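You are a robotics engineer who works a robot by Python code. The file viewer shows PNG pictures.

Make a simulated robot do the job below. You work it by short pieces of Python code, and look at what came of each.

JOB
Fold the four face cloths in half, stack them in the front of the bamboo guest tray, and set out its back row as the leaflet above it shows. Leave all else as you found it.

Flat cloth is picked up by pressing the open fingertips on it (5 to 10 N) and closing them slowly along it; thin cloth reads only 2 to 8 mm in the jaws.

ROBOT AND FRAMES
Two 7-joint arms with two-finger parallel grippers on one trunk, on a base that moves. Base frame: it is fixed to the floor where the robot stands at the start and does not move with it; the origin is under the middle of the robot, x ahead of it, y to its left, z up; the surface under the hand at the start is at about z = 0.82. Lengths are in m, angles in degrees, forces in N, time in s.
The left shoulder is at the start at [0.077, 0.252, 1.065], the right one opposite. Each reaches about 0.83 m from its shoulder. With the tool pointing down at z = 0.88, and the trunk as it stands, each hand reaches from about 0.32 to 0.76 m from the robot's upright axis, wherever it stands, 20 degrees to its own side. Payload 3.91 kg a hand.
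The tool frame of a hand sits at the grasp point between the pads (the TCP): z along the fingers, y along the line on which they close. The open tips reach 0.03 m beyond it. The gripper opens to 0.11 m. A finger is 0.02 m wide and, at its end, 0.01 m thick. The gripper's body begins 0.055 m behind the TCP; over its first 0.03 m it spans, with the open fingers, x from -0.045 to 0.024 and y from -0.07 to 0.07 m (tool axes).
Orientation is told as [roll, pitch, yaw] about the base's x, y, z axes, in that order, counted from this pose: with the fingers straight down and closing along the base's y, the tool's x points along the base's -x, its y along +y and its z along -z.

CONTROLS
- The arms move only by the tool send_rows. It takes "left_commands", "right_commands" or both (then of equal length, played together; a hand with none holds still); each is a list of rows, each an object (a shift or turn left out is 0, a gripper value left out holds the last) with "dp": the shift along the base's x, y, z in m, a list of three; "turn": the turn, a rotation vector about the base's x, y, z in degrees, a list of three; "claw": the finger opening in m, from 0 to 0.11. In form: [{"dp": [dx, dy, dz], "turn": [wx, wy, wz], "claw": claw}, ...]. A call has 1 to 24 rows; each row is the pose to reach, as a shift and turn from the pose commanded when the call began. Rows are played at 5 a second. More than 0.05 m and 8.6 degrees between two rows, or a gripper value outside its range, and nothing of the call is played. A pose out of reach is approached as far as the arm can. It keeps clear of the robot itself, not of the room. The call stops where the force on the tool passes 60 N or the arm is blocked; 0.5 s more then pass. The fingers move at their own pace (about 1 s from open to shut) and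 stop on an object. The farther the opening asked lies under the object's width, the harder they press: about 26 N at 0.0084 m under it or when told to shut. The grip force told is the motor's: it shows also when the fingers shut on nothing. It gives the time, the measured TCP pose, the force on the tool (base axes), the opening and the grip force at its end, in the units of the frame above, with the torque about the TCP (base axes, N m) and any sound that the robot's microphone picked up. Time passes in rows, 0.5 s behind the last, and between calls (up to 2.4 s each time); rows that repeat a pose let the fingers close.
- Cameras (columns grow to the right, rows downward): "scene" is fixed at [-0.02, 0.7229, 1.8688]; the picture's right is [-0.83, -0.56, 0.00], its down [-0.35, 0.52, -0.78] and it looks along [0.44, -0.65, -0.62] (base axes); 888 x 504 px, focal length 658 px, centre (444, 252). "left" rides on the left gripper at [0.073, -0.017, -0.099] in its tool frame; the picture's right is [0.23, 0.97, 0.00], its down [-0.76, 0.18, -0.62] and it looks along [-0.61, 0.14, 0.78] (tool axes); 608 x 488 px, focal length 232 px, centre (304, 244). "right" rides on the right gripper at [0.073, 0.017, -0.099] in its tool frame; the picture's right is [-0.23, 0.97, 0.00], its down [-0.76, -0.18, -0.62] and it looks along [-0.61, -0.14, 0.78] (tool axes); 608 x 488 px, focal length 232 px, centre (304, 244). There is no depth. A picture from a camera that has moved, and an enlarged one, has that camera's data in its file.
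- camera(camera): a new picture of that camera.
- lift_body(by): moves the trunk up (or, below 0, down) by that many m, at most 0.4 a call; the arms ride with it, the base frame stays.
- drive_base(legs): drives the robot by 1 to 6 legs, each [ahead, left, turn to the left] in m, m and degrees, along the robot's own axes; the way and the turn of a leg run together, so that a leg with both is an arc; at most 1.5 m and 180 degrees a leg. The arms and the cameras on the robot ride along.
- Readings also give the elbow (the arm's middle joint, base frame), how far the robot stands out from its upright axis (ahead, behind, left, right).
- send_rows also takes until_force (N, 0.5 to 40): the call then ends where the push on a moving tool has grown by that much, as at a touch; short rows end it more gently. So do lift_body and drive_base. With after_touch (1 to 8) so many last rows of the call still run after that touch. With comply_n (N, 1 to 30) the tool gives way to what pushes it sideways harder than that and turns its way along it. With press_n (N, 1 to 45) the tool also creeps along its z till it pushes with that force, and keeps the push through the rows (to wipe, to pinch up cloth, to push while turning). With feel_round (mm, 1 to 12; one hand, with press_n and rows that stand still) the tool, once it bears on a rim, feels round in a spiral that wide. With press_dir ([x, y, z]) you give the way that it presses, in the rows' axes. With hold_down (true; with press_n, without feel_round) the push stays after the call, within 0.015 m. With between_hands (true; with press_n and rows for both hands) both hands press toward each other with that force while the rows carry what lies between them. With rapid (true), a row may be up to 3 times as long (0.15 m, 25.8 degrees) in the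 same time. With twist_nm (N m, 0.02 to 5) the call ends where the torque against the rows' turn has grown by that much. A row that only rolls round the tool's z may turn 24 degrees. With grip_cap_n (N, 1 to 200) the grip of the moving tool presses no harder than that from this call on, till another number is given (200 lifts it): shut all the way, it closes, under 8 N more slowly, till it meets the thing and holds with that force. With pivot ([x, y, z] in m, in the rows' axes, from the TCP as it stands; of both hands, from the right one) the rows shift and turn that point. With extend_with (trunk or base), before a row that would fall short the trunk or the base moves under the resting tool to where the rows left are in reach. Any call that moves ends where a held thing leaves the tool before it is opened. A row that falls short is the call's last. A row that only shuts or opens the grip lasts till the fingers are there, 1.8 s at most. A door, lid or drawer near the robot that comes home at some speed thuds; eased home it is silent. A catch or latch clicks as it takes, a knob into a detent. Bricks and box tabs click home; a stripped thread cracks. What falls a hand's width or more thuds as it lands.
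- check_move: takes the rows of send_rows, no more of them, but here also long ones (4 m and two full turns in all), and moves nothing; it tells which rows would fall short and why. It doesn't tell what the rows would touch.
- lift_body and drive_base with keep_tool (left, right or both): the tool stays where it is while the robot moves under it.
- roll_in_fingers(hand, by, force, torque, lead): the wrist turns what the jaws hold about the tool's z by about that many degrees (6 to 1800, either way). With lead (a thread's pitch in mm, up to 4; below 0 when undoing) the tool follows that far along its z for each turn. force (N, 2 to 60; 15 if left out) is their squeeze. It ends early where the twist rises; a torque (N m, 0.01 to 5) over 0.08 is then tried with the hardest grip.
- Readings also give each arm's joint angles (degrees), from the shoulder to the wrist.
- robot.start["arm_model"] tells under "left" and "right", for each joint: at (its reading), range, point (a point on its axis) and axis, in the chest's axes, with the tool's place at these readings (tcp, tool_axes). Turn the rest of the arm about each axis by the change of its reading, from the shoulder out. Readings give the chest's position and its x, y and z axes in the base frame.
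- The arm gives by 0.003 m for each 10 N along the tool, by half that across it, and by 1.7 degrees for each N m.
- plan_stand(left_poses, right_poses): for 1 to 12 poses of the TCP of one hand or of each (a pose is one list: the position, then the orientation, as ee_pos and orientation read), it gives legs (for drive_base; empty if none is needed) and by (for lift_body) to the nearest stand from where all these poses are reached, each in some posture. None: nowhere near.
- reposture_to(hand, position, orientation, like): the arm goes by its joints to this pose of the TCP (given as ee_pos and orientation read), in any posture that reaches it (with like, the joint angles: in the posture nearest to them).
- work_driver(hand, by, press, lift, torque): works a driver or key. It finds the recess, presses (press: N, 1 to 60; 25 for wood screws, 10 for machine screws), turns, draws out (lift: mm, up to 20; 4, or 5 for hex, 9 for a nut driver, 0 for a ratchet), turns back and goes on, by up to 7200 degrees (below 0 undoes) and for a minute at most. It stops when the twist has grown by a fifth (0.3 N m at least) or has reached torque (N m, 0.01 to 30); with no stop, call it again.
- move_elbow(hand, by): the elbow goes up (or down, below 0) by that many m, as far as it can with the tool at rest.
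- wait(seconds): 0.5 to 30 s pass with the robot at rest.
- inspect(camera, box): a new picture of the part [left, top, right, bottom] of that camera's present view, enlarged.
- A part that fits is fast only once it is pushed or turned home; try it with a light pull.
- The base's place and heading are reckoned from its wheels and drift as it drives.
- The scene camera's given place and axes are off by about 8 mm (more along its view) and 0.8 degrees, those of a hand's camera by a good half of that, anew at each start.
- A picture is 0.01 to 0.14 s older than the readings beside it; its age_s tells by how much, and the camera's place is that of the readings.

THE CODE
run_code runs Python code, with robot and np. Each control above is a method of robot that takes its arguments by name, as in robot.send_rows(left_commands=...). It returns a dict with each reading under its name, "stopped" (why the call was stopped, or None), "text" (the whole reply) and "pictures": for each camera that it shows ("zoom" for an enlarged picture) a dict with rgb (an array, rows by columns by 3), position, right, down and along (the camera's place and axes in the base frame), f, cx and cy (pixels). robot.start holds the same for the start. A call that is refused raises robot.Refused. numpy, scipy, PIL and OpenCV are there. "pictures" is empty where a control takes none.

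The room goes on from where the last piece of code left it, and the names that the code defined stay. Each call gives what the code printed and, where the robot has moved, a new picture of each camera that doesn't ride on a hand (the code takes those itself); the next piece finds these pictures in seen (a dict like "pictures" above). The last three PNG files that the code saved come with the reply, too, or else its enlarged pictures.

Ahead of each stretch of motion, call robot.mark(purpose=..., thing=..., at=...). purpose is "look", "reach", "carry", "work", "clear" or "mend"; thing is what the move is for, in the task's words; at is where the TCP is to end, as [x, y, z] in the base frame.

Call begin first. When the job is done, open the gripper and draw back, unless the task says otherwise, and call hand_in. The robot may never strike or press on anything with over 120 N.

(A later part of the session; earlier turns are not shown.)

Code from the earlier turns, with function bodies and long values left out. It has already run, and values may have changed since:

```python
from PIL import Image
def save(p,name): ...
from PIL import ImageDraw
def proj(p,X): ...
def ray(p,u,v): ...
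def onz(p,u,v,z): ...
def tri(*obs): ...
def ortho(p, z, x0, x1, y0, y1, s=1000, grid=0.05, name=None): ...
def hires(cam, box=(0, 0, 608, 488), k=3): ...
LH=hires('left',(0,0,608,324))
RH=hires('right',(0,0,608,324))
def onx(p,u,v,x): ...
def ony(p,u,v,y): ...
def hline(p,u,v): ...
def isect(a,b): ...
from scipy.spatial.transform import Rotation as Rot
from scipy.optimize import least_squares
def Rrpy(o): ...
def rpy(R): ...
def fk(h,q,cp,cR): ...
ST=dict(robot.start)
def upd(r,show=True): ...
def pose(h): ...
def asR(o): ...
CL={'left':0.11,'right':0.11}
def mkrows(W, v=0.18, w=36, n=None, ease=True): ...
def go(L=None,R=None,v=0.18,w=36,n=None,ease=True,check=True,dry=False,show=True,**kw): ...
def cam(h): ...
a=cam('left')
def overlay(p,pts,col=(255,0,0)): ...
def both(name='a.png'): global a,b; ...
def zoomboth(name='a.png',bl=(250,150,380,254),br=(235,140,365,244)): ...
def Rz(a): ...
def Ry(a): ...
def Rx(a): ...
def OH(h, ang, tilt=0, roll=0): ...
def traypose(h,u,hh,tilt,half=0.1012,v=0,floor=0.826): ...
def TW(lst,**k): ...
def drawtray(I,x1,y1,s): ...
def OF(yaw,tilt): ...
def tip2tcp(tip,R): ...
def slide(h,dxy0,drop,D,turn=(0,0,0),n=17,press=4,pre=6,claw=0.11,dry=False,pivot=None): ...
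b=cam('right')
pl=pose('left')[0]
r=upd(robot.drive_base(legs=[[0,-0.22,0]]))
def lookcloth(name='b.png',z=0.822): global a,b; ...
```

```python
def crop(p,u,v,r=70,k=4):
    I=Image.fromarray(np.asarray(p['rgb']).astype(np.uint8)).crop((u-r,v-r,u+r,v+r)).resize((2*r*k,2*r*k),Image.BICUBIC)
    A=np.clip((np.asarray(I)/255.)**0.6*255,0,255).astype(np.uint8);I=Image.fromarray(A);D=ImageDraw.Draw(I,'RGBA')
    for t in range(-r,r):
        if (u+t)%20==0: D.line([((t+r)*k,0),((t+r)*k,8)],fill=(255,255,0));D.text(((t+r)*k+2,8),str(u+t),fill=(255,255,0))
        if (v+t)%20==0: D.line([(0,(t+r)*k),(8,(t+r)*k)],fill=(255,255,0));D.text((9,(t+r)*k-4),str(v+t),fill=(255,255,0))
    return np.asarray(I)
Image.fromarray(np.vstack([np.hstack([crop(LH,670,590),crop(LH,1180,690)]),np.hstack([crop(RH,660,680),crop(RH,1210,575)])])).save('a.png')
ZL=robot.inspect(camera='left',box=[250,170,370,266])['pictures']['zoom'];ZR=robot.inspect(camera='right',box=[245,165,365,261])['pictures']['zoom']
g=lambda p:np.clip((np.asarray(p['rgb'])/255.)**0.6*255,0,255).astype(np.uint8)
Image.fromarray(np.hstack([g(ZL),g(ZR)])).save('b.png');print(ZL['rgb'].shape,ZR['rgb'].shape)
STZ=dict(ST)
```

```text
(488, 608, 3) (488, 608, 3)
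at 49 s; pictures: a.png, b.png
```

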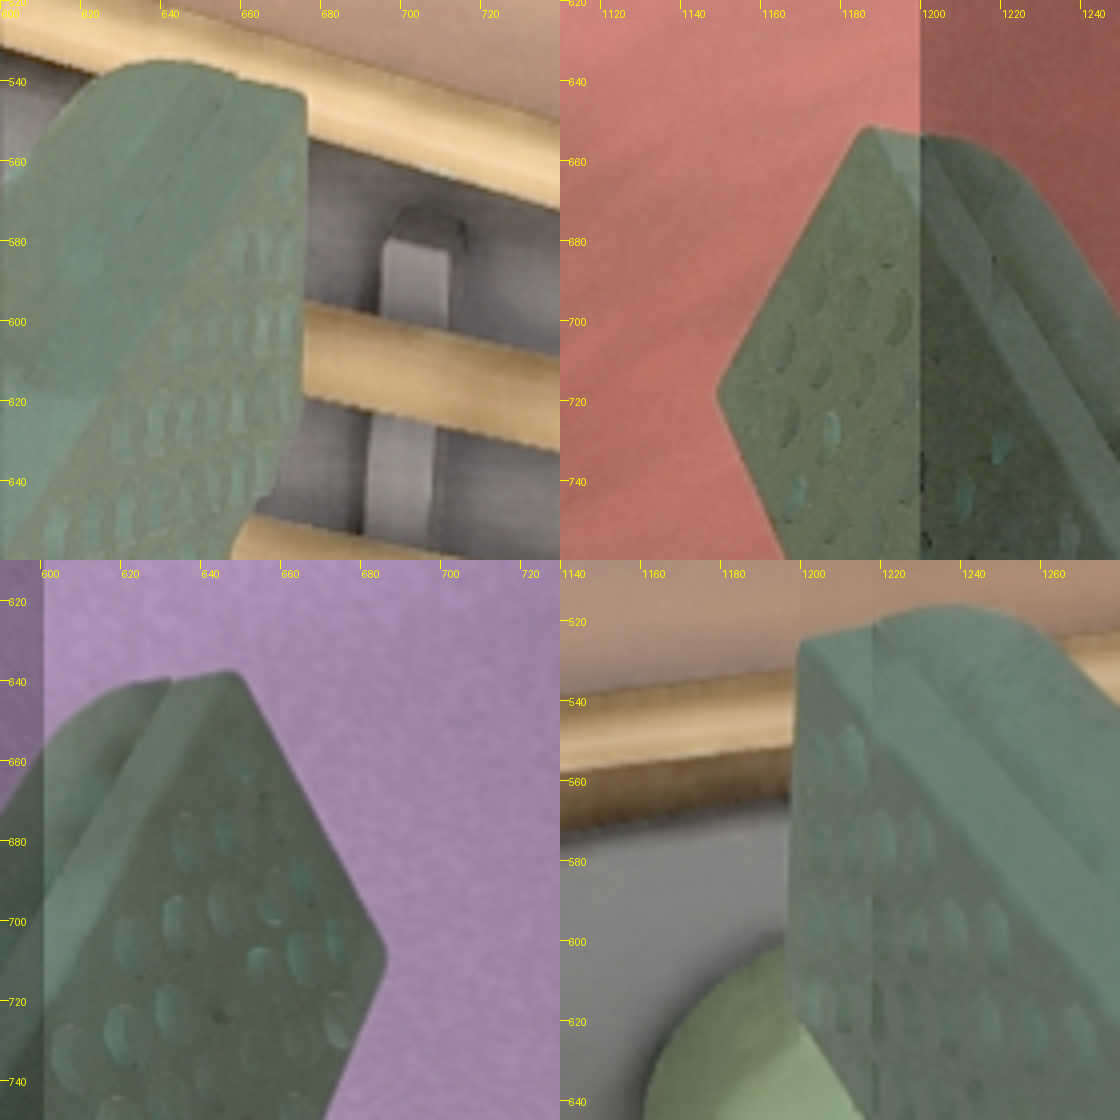

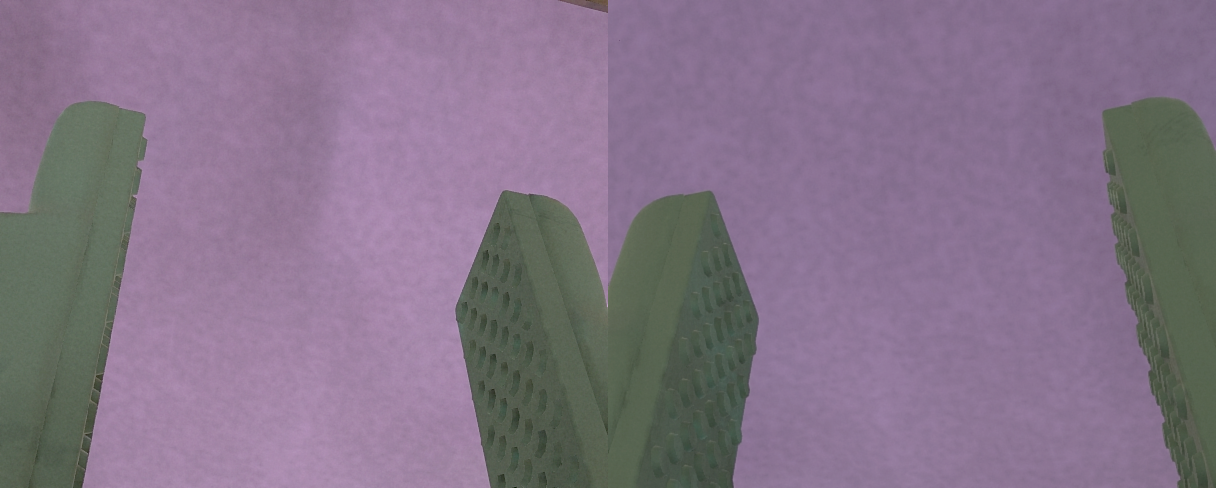

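```python
def fixc(p,x):
    q=dict(p);A=np.c_[p['right'],p['down'],p['along']]
    q['position']=np.asarray(p['position'])+A@x[3:6]
    A=A@Rot.from_rotvec(x[:3],degrees=True).as_matrix();q['right'],q['down'],q['along']=A.T
    return q
FO={'left':[(LH,robot.start,0.11,[(1,-1,677,543.5),(-1,-1,675.5,627),(1,1,1186,650.5),(-1,1,1148.5,719)]),(ZL,STZ,0.0448,[(1,-1,146,113),(1,1,504,189.5),(-1,1,455.5,313)])],
    'right':[(RH,robot.start,0.11,[(1,-1,649.5,636.8),(-1,-1,687.3,709.3),(1,1,1199.7,524.5),(-1,1,1196.5,613)]),(ZR,STZ,0.0454,[(1,-1,103,190),(-1,-1,151.5,321),(1,1,494,110)])]}
def fres(x):
    out=[]
    for i,h in enumerate(('left','right')):
        for p,s,w,obs in FO[h]:
            q=fixc(p,x[6*i:6*i+6]);P=np.array(s[h+'_ee_pos']);R=Rrpy(s[h+'_orientation'])
            for sx,sy,u,v in obs:
                out+=list((proj(q,P+R@np.array([sx*x[12],sy*(w/2+x[13]),0.03]))-[u,v])/q['f']*0.14/0.0003)
        out+=list(x[6*i:6*i+3]/0.3)+list(x[6*i+3:6*i+6]/0.003)
    return np.array(out+[(x[12]-0.01)/0.002,x[13]/0.001])
s=least_squares(fres,np.r_[np.zeros(12),0.01,0],x_scale=np.r_[[1,1,1,.01,.01,.01]*2,.01,.01]);print(s.x,np.round(s.fun,1))
CAL={'left':s.x[:6],'right':s.x[6:12]}
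# check: the same points from the two start pictures
for k,(u1,u2) in pts_.items() if 'pts_' in dir() else {'tray corner':((906,611),(1757,478)),'lid knob':((212,570),(1066,684)),'bottle1 cap':((143,757),(1063,838)),'mat':((135,430),(980,604)),'brush1 tip':((915,663),(1684,537))}.items():
    print(k,tri((fixc(LH,CAL['left']),*u1),(fixc(RH,CAL['right']),*u2)))
def viaortho(p,h,xy,z): 
    uv=proj(p,np.r_[xy,z]);return onz(fixc(p,CAL[h]),*uv,z)
for h,p,cs in(('left',a,[(0.2365,-0.290),(0.488,-0.302)]),('right',b,[(0.2258,-0.531),(0.478,-0.540)])):
    c=[viaortho(p,h,q,0.822) for q in cs];print(h,c,(c[0]+c[1])/2,np.linalg.norm(c[0]-c[1]))
```

```text
[ 0.2583 -1.0206  0.0313 -0.0025  0.0002 -0.0059 -0.0991  0.0822 -0.2254 -0.0019  0.0007  0.0032  0.0098  0.0007] [-2.8 -0.4 -2.4 -1.1 -3.2 -0.6 -2.8 -1.   4.7  1.9  3.   1.   3.2 -0.   0.9 -3.4  0.1 -0.8  0.1 -2.  -0.   0.7  0.8  1.  -0.1 -0.2  0.1  1.1 -0.  -0.8 -0.
 -0.7 -0.6 -0.8 -0.3  0.3 -0.8 -0.6  0.2  1.1 -0.1  0.7]
tray corner (array([0.5579, 0.0698, 0.8769]), [0.0004716743158022633, 0.000471674315802261])
lid knob (array([ 0.6089, -0.2252,  0.8664]), [0.0025634980708136353, 0.002563498070813611])
bottle1 cap (array([ 0.6779, -0.2412,  0.9146]), [0.0037090237392479464, 0.003709023739247958])
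mat (array([ 0.5671, -0.2629,  0.8357]), [0.002371998950742521, 0.0023719989507426063])
brush1 tip (array([0.6016, 0.0831, 0.8459]), [0.00013563022668007217, 0.00013563022667985832])
left [array([ 0.2267, -0.2871,  0.822 ]), array([ 0.4825, -0.3011,  0.822 ])] [ 0.3546 -0.2941  0.822 ] 0.25609324034665143
right [array([ 0.2294, -0.5297,  0.822 ]), array([ 0.4794, -0.5375,  0.822 ])] [ 0.3544 -0.5336  0.822 ] 0.2501003189852091
at 49 s; pictures: none, as the robot has not moved
```

```python
def fres(x):
    out=[]
    for i,h in enumerate(('left','right')):
        for j,(p,s,w,obs) in enumerate(FO[h]):
            q=fixc(p,x[6*i:6*i+6]);P=np.array(s[h+'_ee_pos']);R=Rrpy(s[h+'_orientation'])
            for sx,sy,u,v in obs:
                out+=list((proj(q,P+R@np.array([sx*x[12],sy*(w/2+x[13]+j*x[16+i])+j*x[14+i],0.03]))-[u,v])/q['f']*0.14/0.0002)
        out+=list(x[6*i:6*i+3]/0.3)+list(x[6*i+3:6*i+6]/0.003)
    return np.array(out+[(x[12]-0.01)/0.002,x[13]/0.001,x[14]/0.003,x[15]/0.003,x[16]/0.001,x[17]/0.001])
s=least_squares(fres,np.r_[np.zeros(12),0.01,0,0,0,0,0],x_scale=np.r_[[1,1,1,.01,.01,.01]*2,[.01]*6]);print(s.x,np.round(s.fun,1))
CAL={'left':s.x[:6],'right':s.x[6:12]}
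for k,(u1,u2) in {'tray corner':((906,611),(1757,478)),'lid knob':((212,570),(1066,684)),'bottle1 cap':((143,757),(1063,838)),'mat':((135,430),(980,604)),'brush1 tip':((915,663),(1684,537))}.items():
    print(k,tri((fixc(LH,CAL['left']),*u1),(fixc(RH,CAL['right']),*u2)))
for h,p,cs in(('left',a,[(0.2365,-0.290),(0.488,-0.302)]),('right',b,[(0.2258,-0.531),(0.478,-0.540)])):
    c=[viaortho(p,h,q,0.8245 if h=='left' else 0.820) for q in cs];print(h,c,(c[0]+c[1])/2,np.linalg.norm(c[0]-c[1]))
```

```text
[ 0.1602 -0.1821  0.1235 -0.006  -0.0006 -0.0042 -0.1329  0.1033 -0.2391 -0.0019  0.0005  0.0041  0.0097  0.0003 -0.0026  0.0001  0.0004  0.0003] [ 0.1 -0.2 -0.4 -0.7  0.3  0.4  0.1 -0.5 -0.2  1.1  0.   0.6 -0.  -0.9  0.5 -0.6  0.4 -2.  -0.2 -1.4 -0.1  1.   1.   1.3 -0.2 -0.1  0.1  1.5 -0.1 -1.1 -0.3
 -1.2 -0.3 -1.2 -0.4  0.3 -0.8 -0.6  0.2  1.4 -0.2  0.3 -0.9  0.   0.4  0.3]
tray corner (array([0.5589, 0.0709, 0.875 ]), [0.0005789879933277763, 0.0005789879933275486])
lid knob (array([ 0.6131, -0.2247,  0.8601]), [0.002180907984549171, 0.0021809079845492244])
bottle1 cap (array([ 0.6831, -0.2409,  0.9084]), [0.002764899916676519, 0.0027648999166767075])
mat (array([ 0.5714, -0.263 ,  0.828 ]), [0.002319154432591893, 0.0023191544325918243])
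brush1 tip (array([0.6032, 0.0852, 0.843 ]), [0.00032455710230755815, 0.0003245571023073302])
left [array([ 0.2282, -0.288 ,  0.8245]), array([ 0.4827, -0.3009,  0.8245])] [ 0.3554 -0.2945  0.8245] 0.25484036222183554
right [array([ 0.2299, -0.5294,  0.82  ]), array([ 0.4789, -0.5371,  0.82  ])] [ 0.3544 -0.5332  0.82  ] 0.24915988229955083
at 49 s; pictures: none, as the robot has not moved
```

```python
def camc(h): return fixc(cam(h),CAL[h])
def pinch(PL,PR,ang,op=0.045,name=''):
    r=go(L=[([*PL,0.8605],OH('left',ang),op)],R=[([*PR,0.856],OH('right',ang),op)],v=0.10,show=False)
    robot.mark(purpose='work',thing='fold '+name,at=[*PL,0.854])
    rows=[{'dp':[0,0,-0.003],'claw':op}]*5+[{'dp':[0,0,-0.003],'claw':float(c)} for c in list(np.linspace(op,0.0,7)[1:])+[0]]
    r=upd(robot.send_rows(left_commands=rows,right_commands=rows,press_n=7));CL['left']=CL['right']=0
    return r
robot.mark(purpose='reach',thing='purple face cloth',at=[0.362,-0.319,0.854])
r=pinch((0.362,-0.319),(0.3595,-0.517),-2,name='purple face cloth')
both();zoomboth('b.png')
```

```text
t 60.0 stopped: None
  left [0.3612, -0.3204, 0.8545] [0.1, 0.0, -91.9] F [-1.2, -0.9, 7.0] w 0.0086 3.2 elb [0.2089, -0.0521, 1.0331] q [115.8, -15.9, -82.8, 50.4, 79.5, -92.9, -26.1]
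  right [0.3599, -0.5173, 0.8494] [-0.3, 0.1, 87.9] F [0.4, -0.3, 7.1] w 0.009 26.3 elb [0.118, -0.668, 1.157] q [-30.1, 132.4, 45.3, 96.6, 106.9, -65.6, -50.1]
  | ["left joints allow a turn about the tool's z of: [130.0, -190.0]", "right joints allow a turn about the tool's z of: [230.0, -120.0]"]
at 60 s; pictures: scene, a.png, b.png
```

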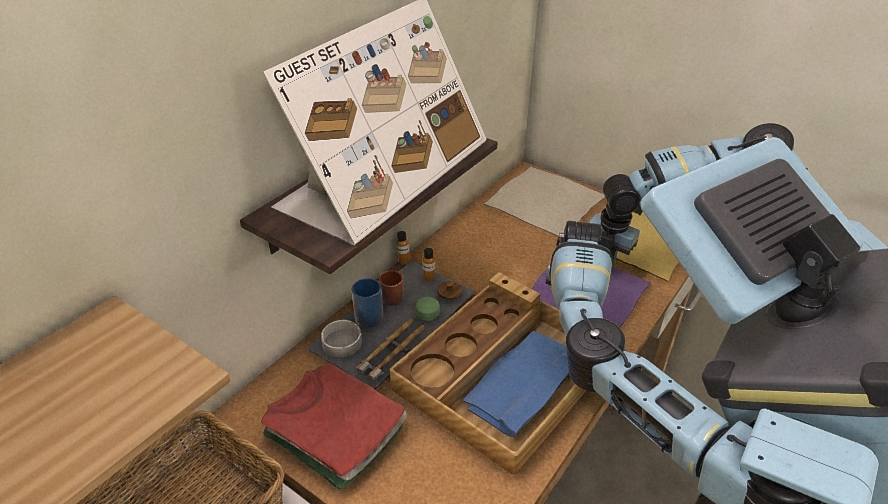

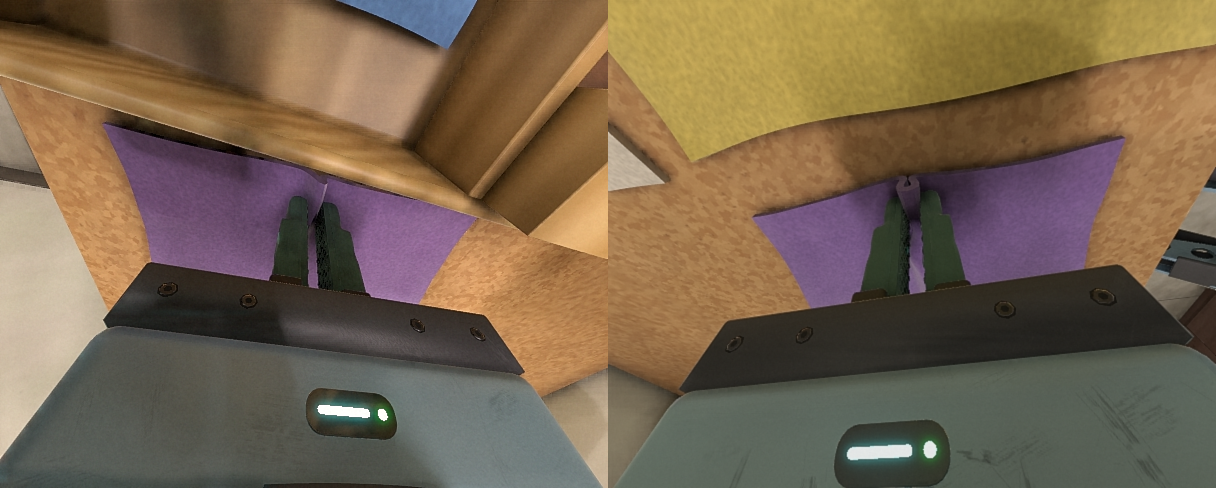

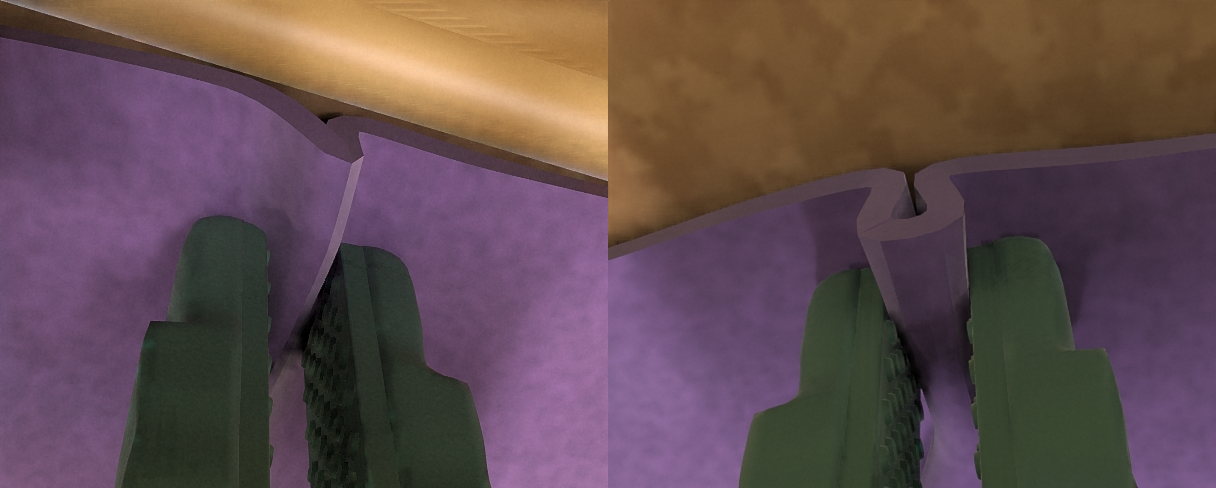

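```python
for h,p,uv,z in(('left',a,[(103,123),(479,218)],0.8245),('right',b,[(145,217),(516,137)],0.820)):
    c=[onz(fixc(p,CAL[h]),*q,z) for q in uv];print(c,(c[0]+c[1])/2,np.linalg.norm(c[0]-c[1]))
def liftup(name,dz=0.185,dx=-0.015,dy=0.022):
    pl,pr=pose('left')[0],pose('right')[0];d=pl-pr;ang=-np.degrees(np.arctan2(d[0],d[1]))
    D=np.array([dx,dy,dz]);robot.mark(purpose='work',thing='fold '+name,at=list(pl+D))
    return go(L=[(pl+D,OH('left',ang,15),0)],R=[(pr+D,OH('right',ang,15),0)],v=0.11)
r=liftup('purple face cloth')
both();zoomboth('b.png',(240,110,390,230),(230,100,380,220))
```

```text
[array([ 0.243 , -0.2885,  0.8245]), array([ 0.4697, -0.3023,  0.8245])] [ 0.3564 -0.2954  0.8245] 0.22715061268596387
[array([ 0.4596, -0.5375,  0.82  ]), array([ 0.2485, -0.5307,  0.82  ])] [ 0.3541 -0.5341  0.82  ] 0.2112309615631881
t 62.7 stopped: None
  left [0.3472, -0.2979, 1.0361] [14.7, 0.1, -90.3] F [0.7, 0.0, -0.9] w 0.0043 21.1 elb [0.2141, -0.0108, 1.144] q [135.1, -8.5, -78.6, 68.1, 84.0, -100.3, -14.2]
  right [0.3441, -0.4962, 1.0307] [-14.6, 0.0, 89.8] F [0.1, 0.3, -0.3] w 0.0085 26.3 elb [0.0519, -0.685, 1.2241] q [-7.5, 127.9, 50.4, 106.6, 107.9, -75.0, -45.5]
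  | ["left joints allow a turn about the tool's z of: [150.0, -190.0]", "right joints allow a turn about the tool's z of: [230.0, -130.0]"]
at 63 s; pictures: scene, a.png, b.png
```

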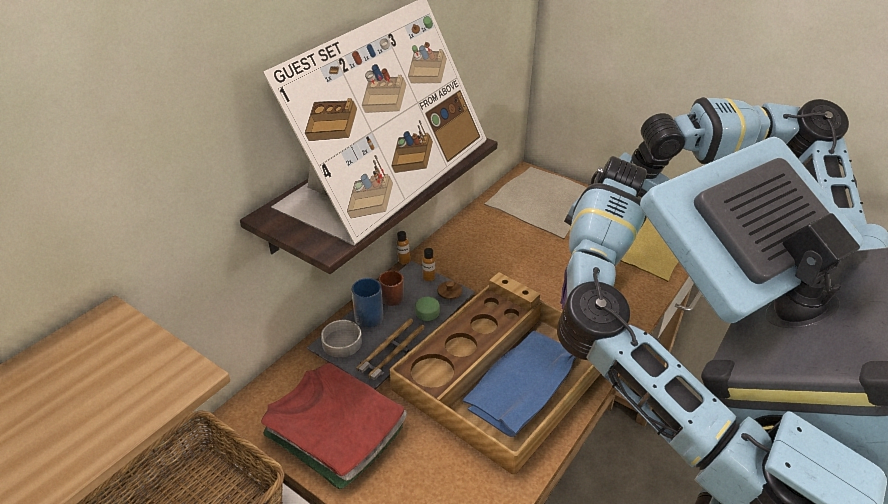

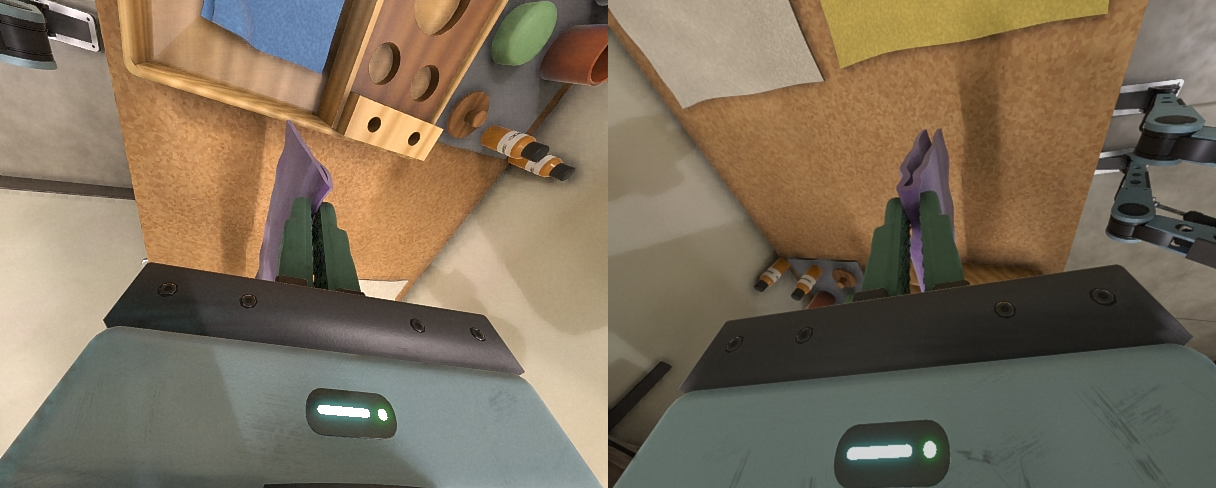

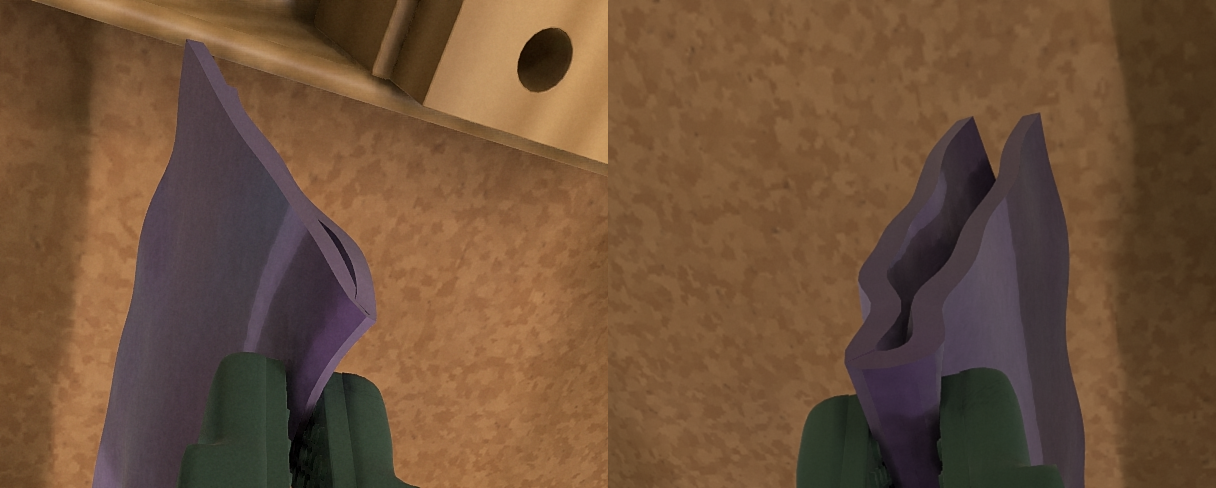

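```python
def carry(name,floor):
    global HALF
    HALF=float(np.linalg.norm((pose('left')[0]-pose('right')[0])[:2])/2)
    W=TW([(0.066,0.135,15,0)],half=HALF,floor=floor)
    robot.mark(purpose='carry',thing=name,at=list(W['L'][-1][0]))
    r=upd(robot.drive_base(legs=[[0,0.22,0]]),False);print(r['stopped'],r['robot x, y, heading'])
    pre=TW([(0.05,0.992-floor,15,0)],half=HALF,floor=floor,v=-0.015)
    return go(**{H:pre[H]+W[H] for H in W},v=0.10)
def traycheck(name='b.png',z=0.875):
    global a,b
    a=camc('left');b=camc('right')
    Image.fromarray(np.hstack([drawtray(ortho(a,z,0.2,0.5,-0.15,0.15,s=2000),0.5,0.15,2000),drawtray(ortho(b,z,0.2,0.5,-0.32,-0.02,s=2000),0.5,-0.02,2000)])).save(name)
r=carry('purple face cloth',0.834)
traycheck()
```

```text
None [-0.181, 0.0303, -0.1]
t 67.9 stopped: None
  left [0.4044, 0.0053, 1.0004] [14.9, 0.2, -94.7] F [0.4, -0.1, -0.6] w 0.0041 21.2 elb [0.2279, 0.281, 1.114] q [129.6, 4.5, -79.6, 74.0, 80.6, -96.4, -26.5]
  right [0.3873, -0.1917, 0.9966] [-15.0, 0.3, 85.2] F [-0.1, 0.4, -0.3] w 0.0085 25.9 elb [0.1281, -0.409, 1.2179] q [-21.2, 141.0, 59.4, 100.4, 103.4, -72.7, -30.5]
  | ["left joints allow a turn about the tool's z of: [140.0, -200.0]", "right joints allow a turn about the tool's z of: [200.0, -140.0]"]
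at 68 s; pictures: scene, b.png
```

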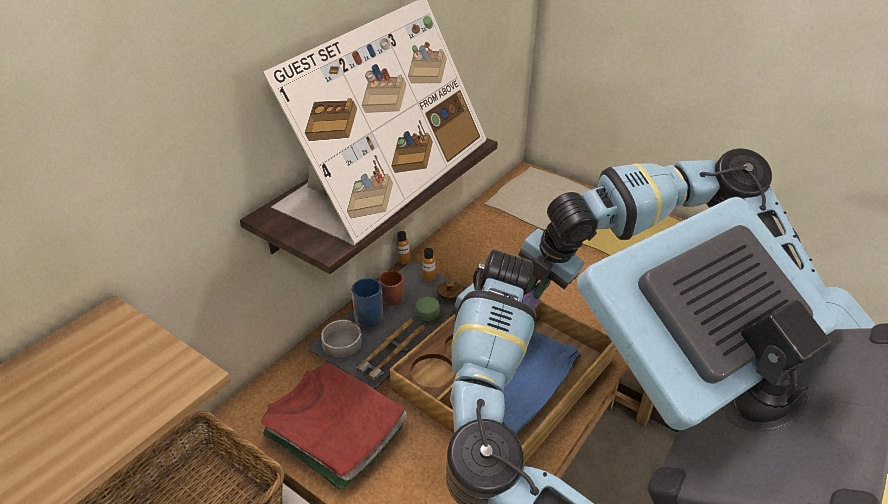

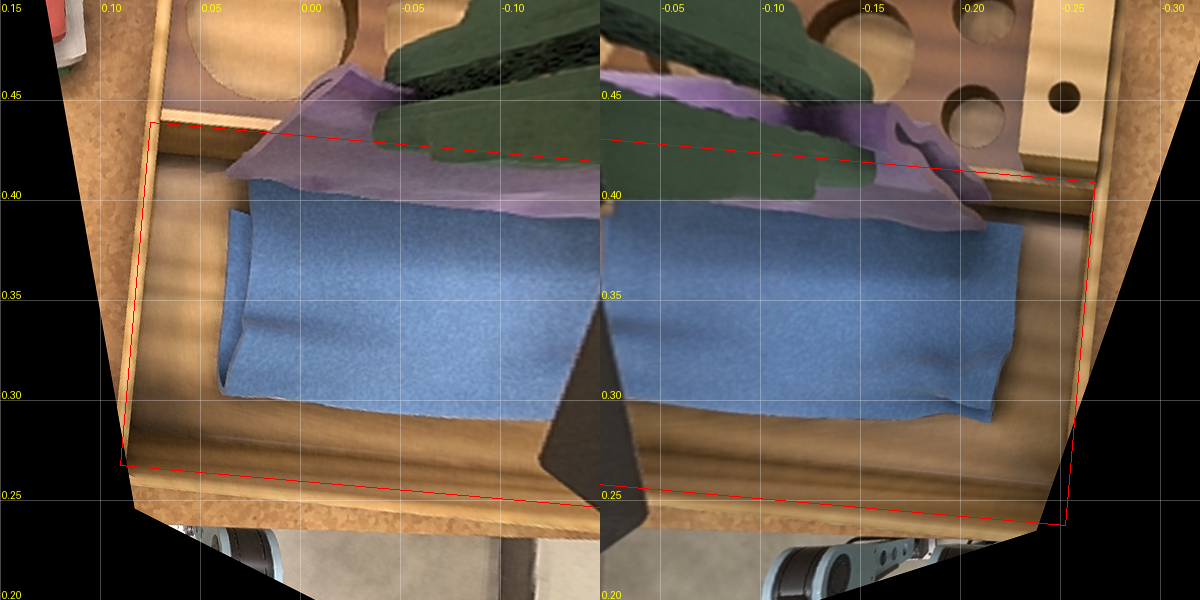

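```python
def lay(name,floor,du=-0.005):
    W=TW([(0.06+du,0.103,17,0),(0.018+du,0.06,21,0),(-0.018+du,0.025,25,0),(-0.03+du,0.014,25,0)],half=HALF,floor=floor)
    robot.mark(purpose='carry',thing=name,at=list(W['L'][-1][0]))
    return go(**W,v=0.07)
def release(name,floor,du=-0.005):
    W=TW([(-0.042+du,0.018,22,0.022),(-0.053+du,0.029,17,0.022),(-0.053+du,0.065,10,0.03),(-0.03,0.976-floor,0,0.055)],half=HALF,floor=floor)
    robot.mark(purpose='clear',thing=name,at=list(W['L'][-1][0]))
    rows=[{'dp':[0,0,0.001],'claw':0.022},{'dp':[0,0,0.002],'claw':0.022}]
    r=upd(robot.send_rows(left_commands=rows,right_commands=rows),False);CL['left']=CL['right']=0.022
    return go(**W,v=0.07)
r=lay('purple face cloth',0.834)
zoomboth('a.png',(230,130,430,290),(170,120,370,280))
```

```text
t 71.2 stopped: None
  left [0.2996, 0.0139, 0.8771] [24.8, 0.0, -95.1] F [1.3, -0.1, 0.1] w 0.0041 20.6 elb [0.2279, 0.3299, 1.0512] q [119.4, 13.0, -90.3, 110.0, 62.5, -90.8, 1.6]
  right [0.2821, -0.1839, 0.8735] [-24.9, -0.3, 85.0] F [0.5, 0.5, 0.6] w 0.0054 18.9 elb [0.1202, -0.442, 1.1829] q [-25.6, 134.5, 48.7, 133.7, 67.4, -62.8, 6.9]
  | ["left joints allow a turn about the tool's z of: [180.0, -190.0]", "right joints allow a turn about the tool's z of: [170.0, -180.0]"]
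at 71 s; pictures: scene, a.png
```

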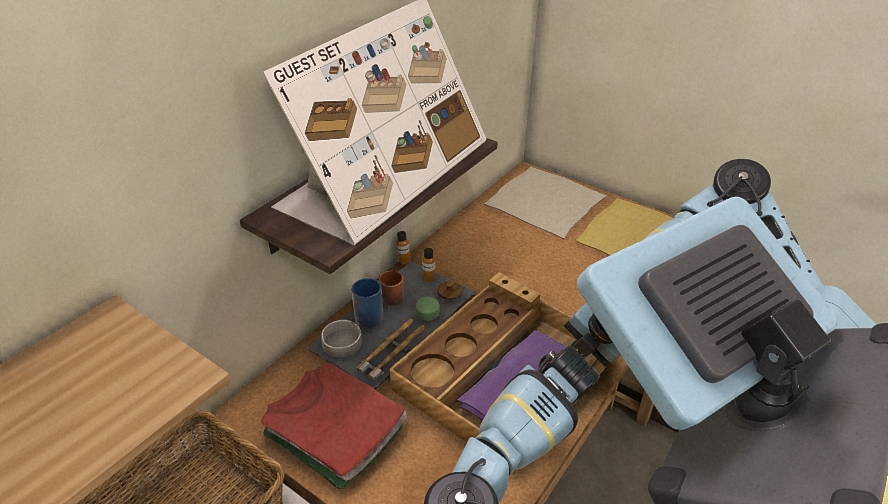

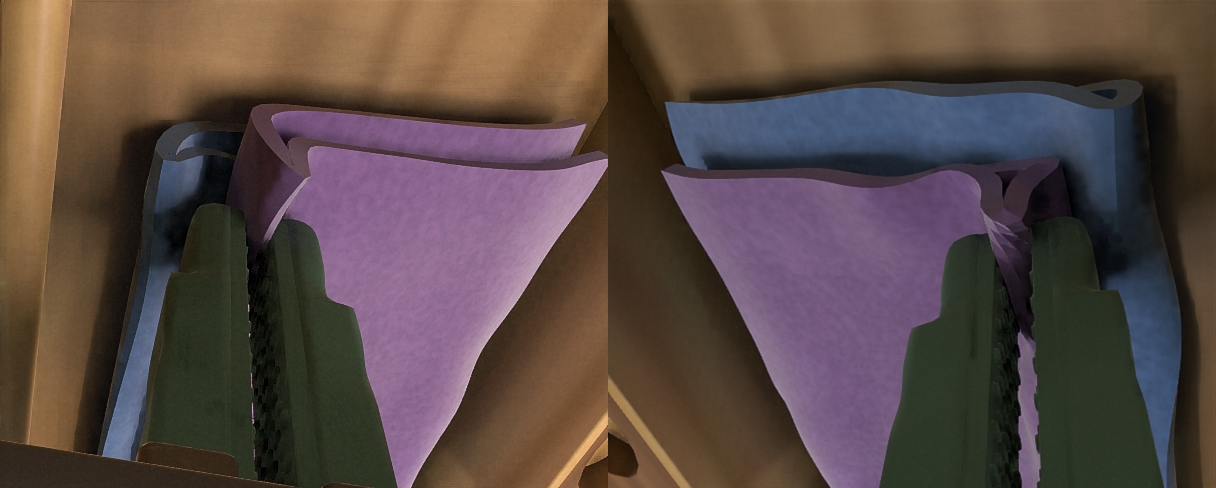

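```python
TC=np.array([0.338,-0.093])
r=go(**TW([(-0.039,0.014,20,0)],half=HALF,floor=0.834),v=0.04,w=15,show=False)
def release(name,floor,du=-0.005):
    W=TW([(-0.044+du,0.018,17,0.022),(-0.054+du,0.029,13,0.022),(-0.053+du,0.065,8,0.03),(-0.03,0.976-floor,0,0.05)],half=HALF,floor=floor)
    robot.mark(purpose='clear',thing=name,at=list(W['L'][-1][0]))
    rows=[{'dp':[0,0,0.001],'claw':0.022},{'dp':[0,0,0.002],'claw':0.022}]
    r=upd(robot.send_rows(left_commands=rows,right_commands=rows),False);CL['left']=CL['right']=0.022
    return go(**W,v=0.07)
r=release('purple face cloth',0.834)
traycheck('b.png',0.84);zoomboth('a.png',(255,95,425,232),(185,85,355,222))
```

```text
t 76.3 stopped: None
  left [0.3165, 0.0085, 1.0081] [0.0, -0.1, -95.3] F [-0.2, -0.2, 0.0] w 0.0488 0.1 elb [0.224, 0.2961, 1.131] q [132.9, 7.1, -80.7, 83.3, 99.6, -101.5, -17.4]
  right [0.2992, -0.1899, 1.0042] [-0.3, -0.2, 85.1] F [-0.2, -0.2, 0.0] w 0.0506 0.1 elb [0.1052, -0.4289, 1.225] q [-16.6, 136.9, 59.8, 108.8, 117.5, -81.4, -29.2]
  | ["left joints allow a turn about the tool's z of: [150.0, -190.0]", "right joints allow a turn about the tool's z of: [210.0, -150.0]"]
at 76 s; pictures: scene, b.png, a.png
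```

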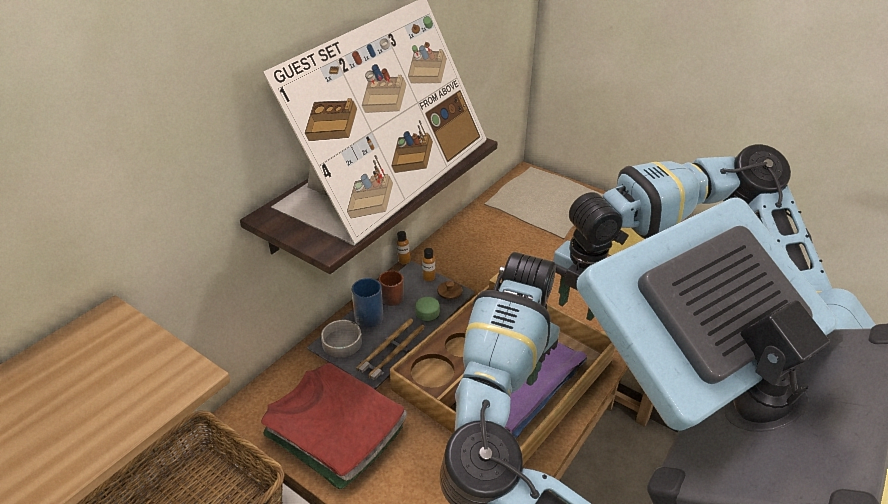

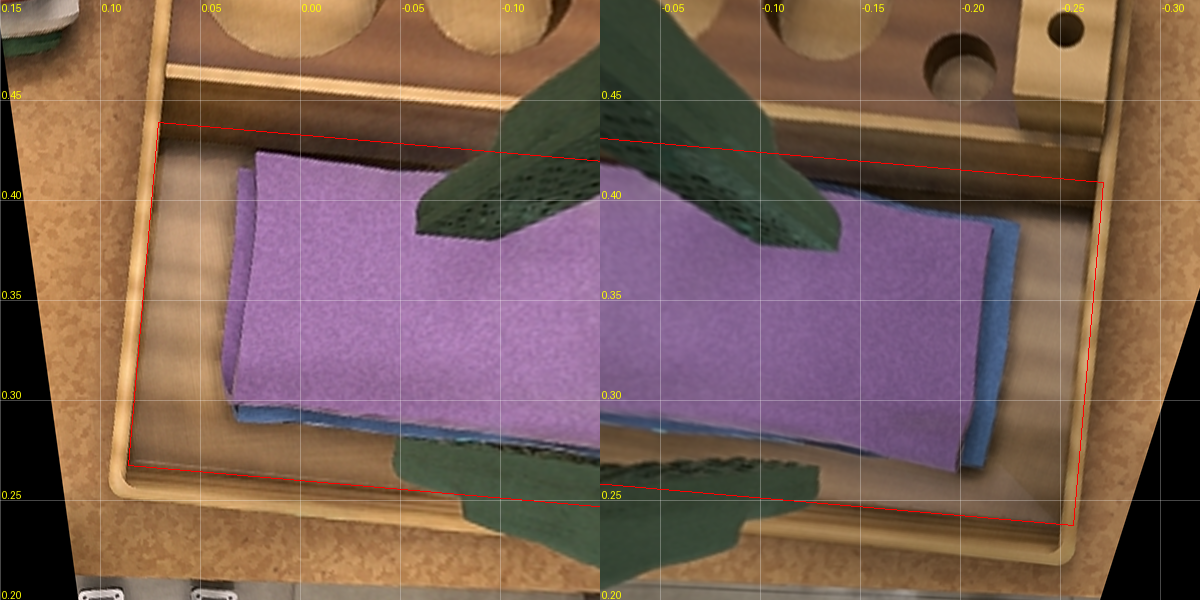

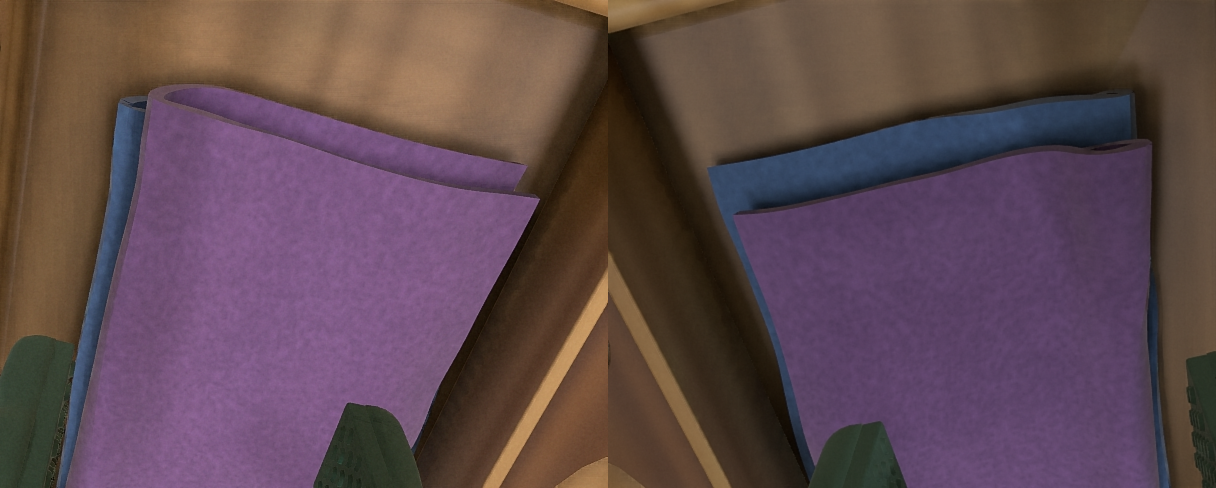

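```python
Rs=OH('right',-4,0,8);print(Rs[:,2])
robot.mark(purpose='reach',thing='yellow face cloth',at=list(tip2tcp([0.34,-0.592,0.822],Rs)))
r=go(R=[([0.33,-0.47,0.975],OH('right',-4,0,5),0.10),(tip2tcp([0.34,-0.59,0.856],Rs),Rs,0.11)],v=0.2)
b=camc('right');save(b,'a.png')
ortho(b,0.820,0.15,0.55,-0.85,-0.45,s=1800,grid=0.02,name='b.png')
```

```text
[ 0.0097  0.1388 -0.9903]
t 79.3 stopped: None
  left [0.3166, 0.0086, 1.0079] [0.1, -0.1, -95.3] F [-0.2, -0.1, 0.1] w 0.0488 0.1 elb [0.224, 0.2961, 1.131] q [132.9, 7.1, -80.7, 83.4, 99.5, -101.5, -17.4]
  right [0.3401, -0.5947, 0.8856] [0.3, -8.3, 85.9] F [0.1, 0.2, 0.5] w 0.1085 0.0 elb [0.053, -0.513, 1.1122] q [-33.7, 114.7, 49.4, 54.7, 117.0, -83.1, -102.6]
  | ["right joints allow a turn about the tool's z of: [280.0, -70.0]"]
at 79 s; pictures: scene, a.png, b.png
```

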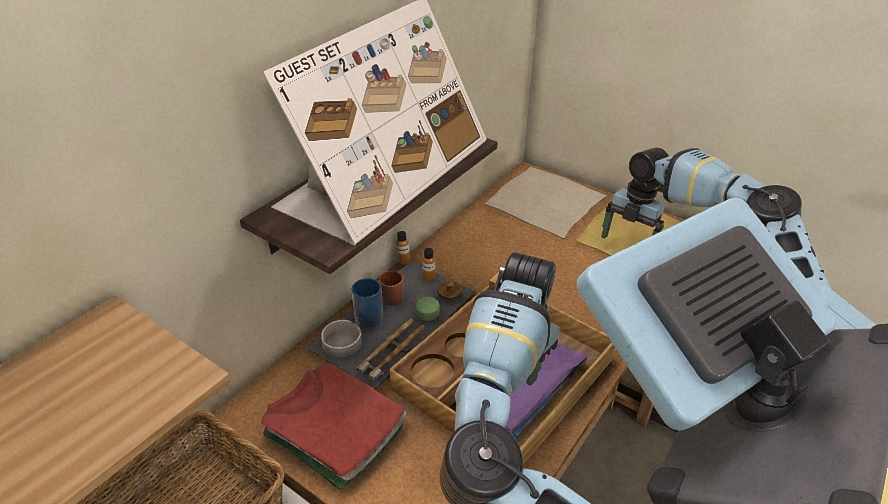

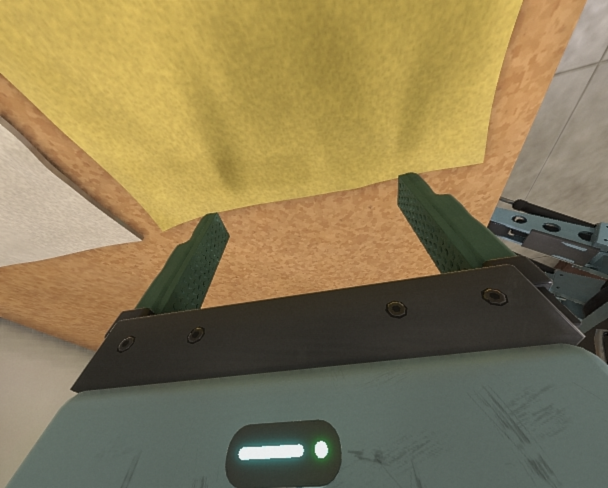

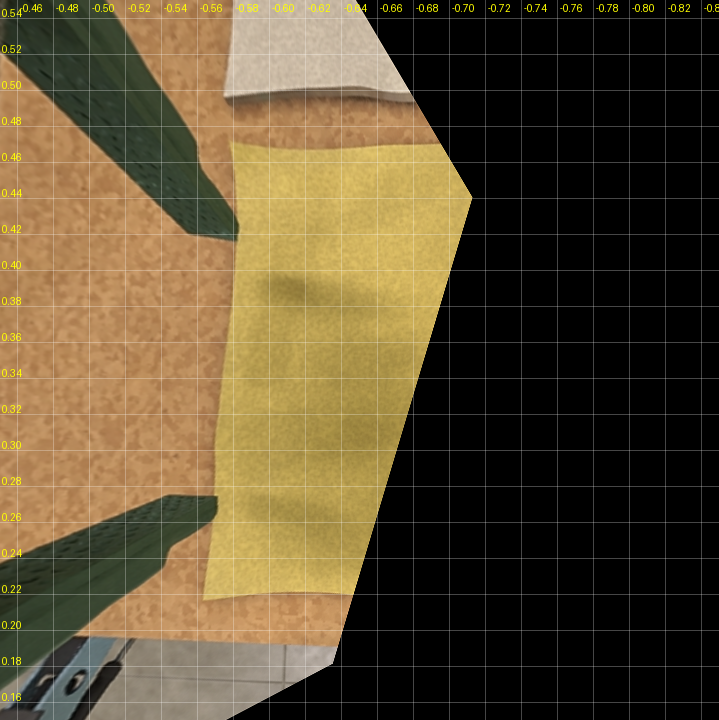

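```python
robot.mark(purpose='carry',thing='yellow face cloth',at=[0.348,-0.314,0.851])
r=slide('right',(0.004,0.0),0.027,(0.003,0.281),n=18)
b=camc('right');save(b,'a.png')
```

```text
every row is in reach
t 84.5 stopped: None
  left [0.3163, 0.0085, 1.008] [0.1, -0.1, -95.3] F [-0.3, 0.0, 0.3] w 0.0488 0.1 elb [0.224, 0.2961, 1.131] q [132.9, 7.1, -80.7, 83.3, 99.5, -101.5, -17.4]
  right [0.3473, -0.3145, 0.85] [0.3, -7.6, 85.9] F [0.3, -4.2, 4.8] w 0.1085 0.1 elb [0.093, -0.4809, 1.1429] q [-30.1, 124.8, 46.9, 98.3, 110.2, -64.4, -53.8]
  | ["right joints allow a turn about the tool's z of: [240.0, -120.0]"]
at 84 s; pictures: scene, a.png
```

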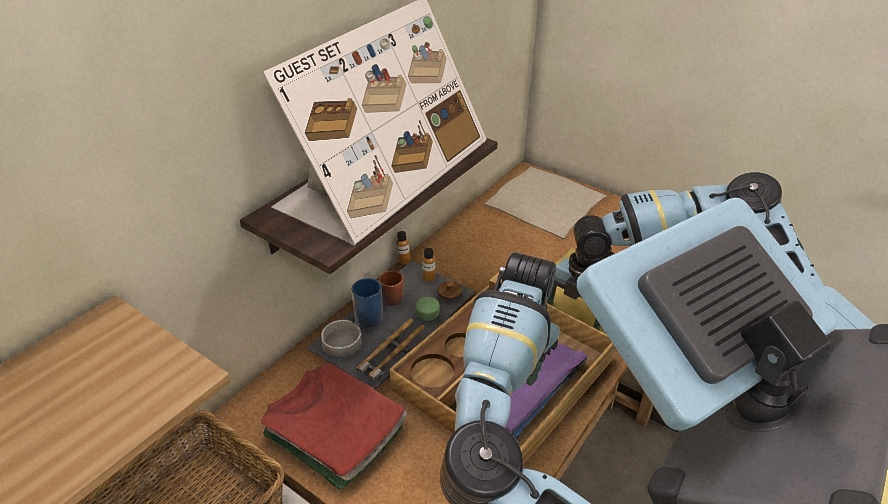

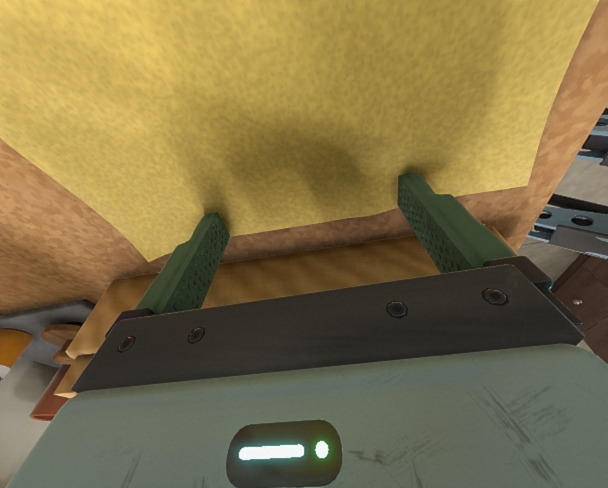

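```python
def lookcloth(name='b.png'):
    global a,b
    a=fixc(hires('left',(0,0,608,324),2),CAL['left']);b=fixc(hires('right',(0,0,608,324),2),CAL['right'])
    Image.fromarray(np.hstack([np.asarray(ortho(a,0.8245,0.18,0.52,-0.5,-0.24,s=2500,grid=0.02)),np.asarray(ortho(b,0.820,0.18,0.52,-0.6,-0.34,s=2500,grid=0.02))])).save(name)
robot.mark(purpose='reach',thing='yellow face cloth',at=[0.352,-0.318,0.854])
pl=pose('left')[0]
r=go(L=[(pl+[0.008,-0.025,-0.016],OH('left',-4.5),0.045),([0.348,-0.085,0.945],OH('left',-3),0.045)],
     R=[([0.346,-0.313,0.885],OH('right',-4,0,6),0.105),([0.339,-0.29,0.943],OH('right',-3),0.045)],v=0.12)
print(r['stands out'])
assert r['stands out'][3]<0.59
r=upd(robot.drive_base(legs=[[0,-0.22,0]]));print(r['robot x, y, heading'])
lookcloth()
```

```text
t 86.6 stopped: None
  left [0.3487, -0.0856, 0.9447] [0.0, 0.4, -92.9] F [0.0, -0.1, 0.3] w 0.0457 0.1 elb [0.216, 0.1891, 1.0991] q [127.9, -11.3, -84.8, 58.4, 92.5, -96.8, -22.9]
  right [0.3386, -0.2886, 0.9419] [-0.1, -0.3, 86.9] F [0.0, -0.2, 0.1] w 0.045 0.0 elb [0.09, -0.4619, 1.194] q [-18.8, 129.7, 48.2, 101.8, 112.0, -76.1, -46.9]
  | ["left joints allow a turn about the tool's z of: [150.0, -190.0]", "right joints allow a turn about the tool's z of: [230.0, -120.0]"]
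[0.59, 0.31, 0.32, 0.58]
t 89.3 stopped: None
  left [0.3467, -0.3056, 0.9448] [0.0, 0.4, -93.0] F [0.0, 0.0, 0.1] w 0.0457 0.0 elb [0.216, -0.0309, 1.0991] q [127.8, -11.1, -84.8, 58.8, 92.5, -96.8, -22.7]
  right [0.3367, -0.5095, 0.9421] [-0.1, -0.2, 86.7] F [0.0, 0.1, 0.3] w 0.045 0.1 elb [0.0869, -0.6832, 1.1931] q [-18.8, 129.7, 48.2, 101.8, 112.0, -76.1, -46.9]
[-0.1817, -0.1873, -0.2]
at 89 s; pictures: scene, b.png
```

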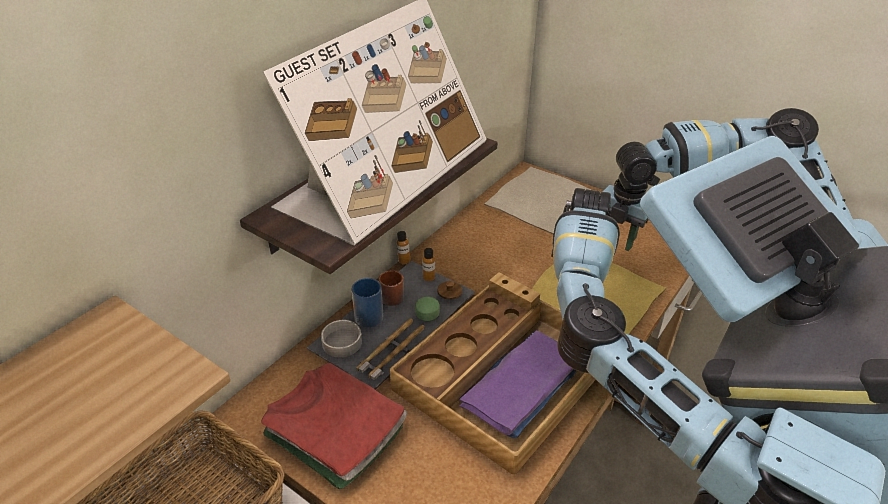

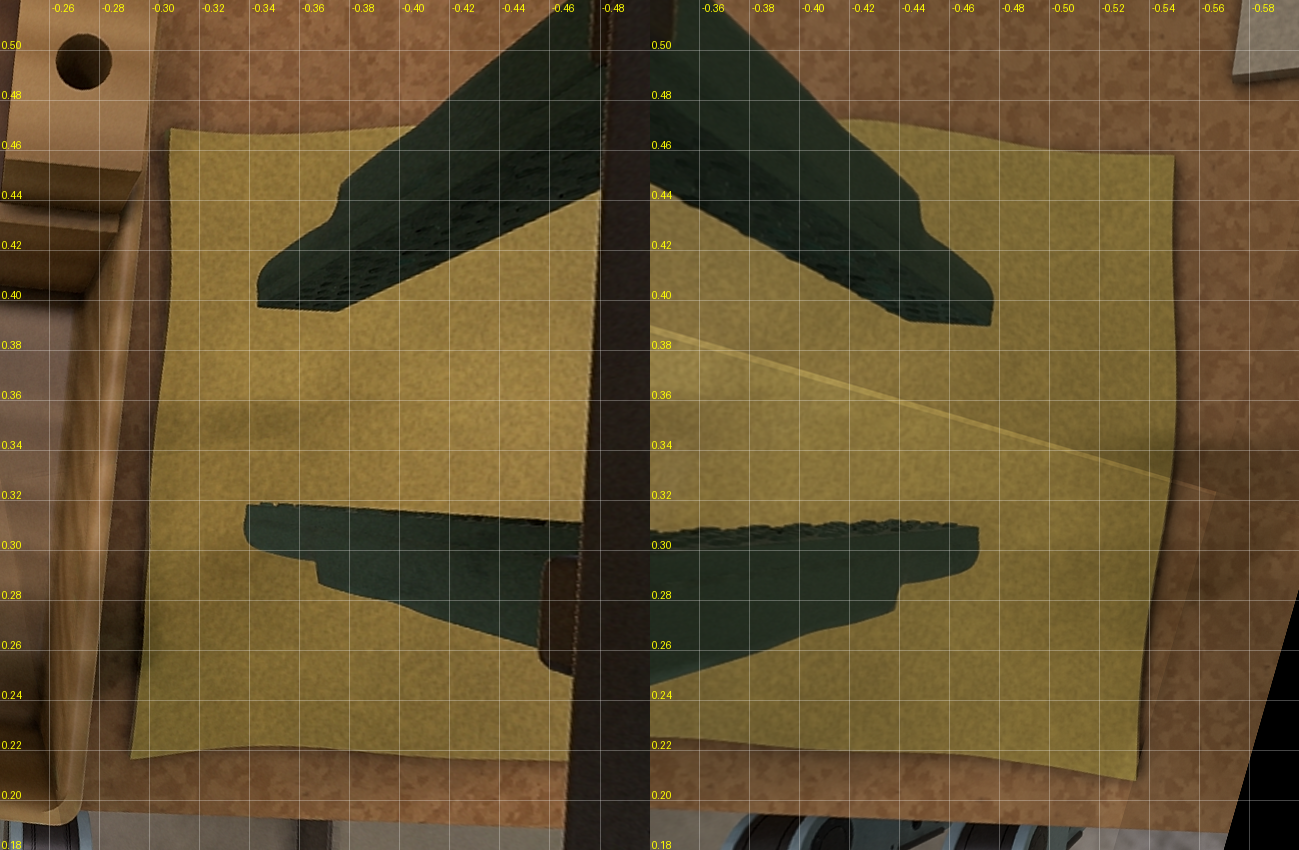

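```python
robot.mark(purpose='reach',thing='yellow face cloth',at=[0.351,-0.325,0.854])
r=pinch((0.351,-0.325),(0.338,-0.526),-3.5,name='yellow face cloth')
both();zoomboth('b.png')
```

```text
t 98.7 stopped: None
  left [0.3508, -0.3271, 0.8561] [0.4, -0.2, -93.7] F [1.2, -2.7, 6.3] w 0.0061 20.7 elb [0.2109, -0.0509, 1.0469] q [118.9, -14.7, -88.4, 54.0, 85.8, -89.8, -25.0]
  right [0.3393, -0.5267, 0.8498] [-0.5, -0.2, 86.8] F [3.2, 1.6, 7.1] w 0.0076 7.4 elb [0.1019, -0.687, 1.1591] q [-27.7, 129.1, 43.7, 101.8, 105.0, -65.2, -46.8]
  | ["left joints allow a turn about the tool's z of: [140.0, -200.0]", "right joints allow a turn about the tool's z of: [230.0, -120.0]"]
at 99 s; pictures: scene, a.png, b.png
```

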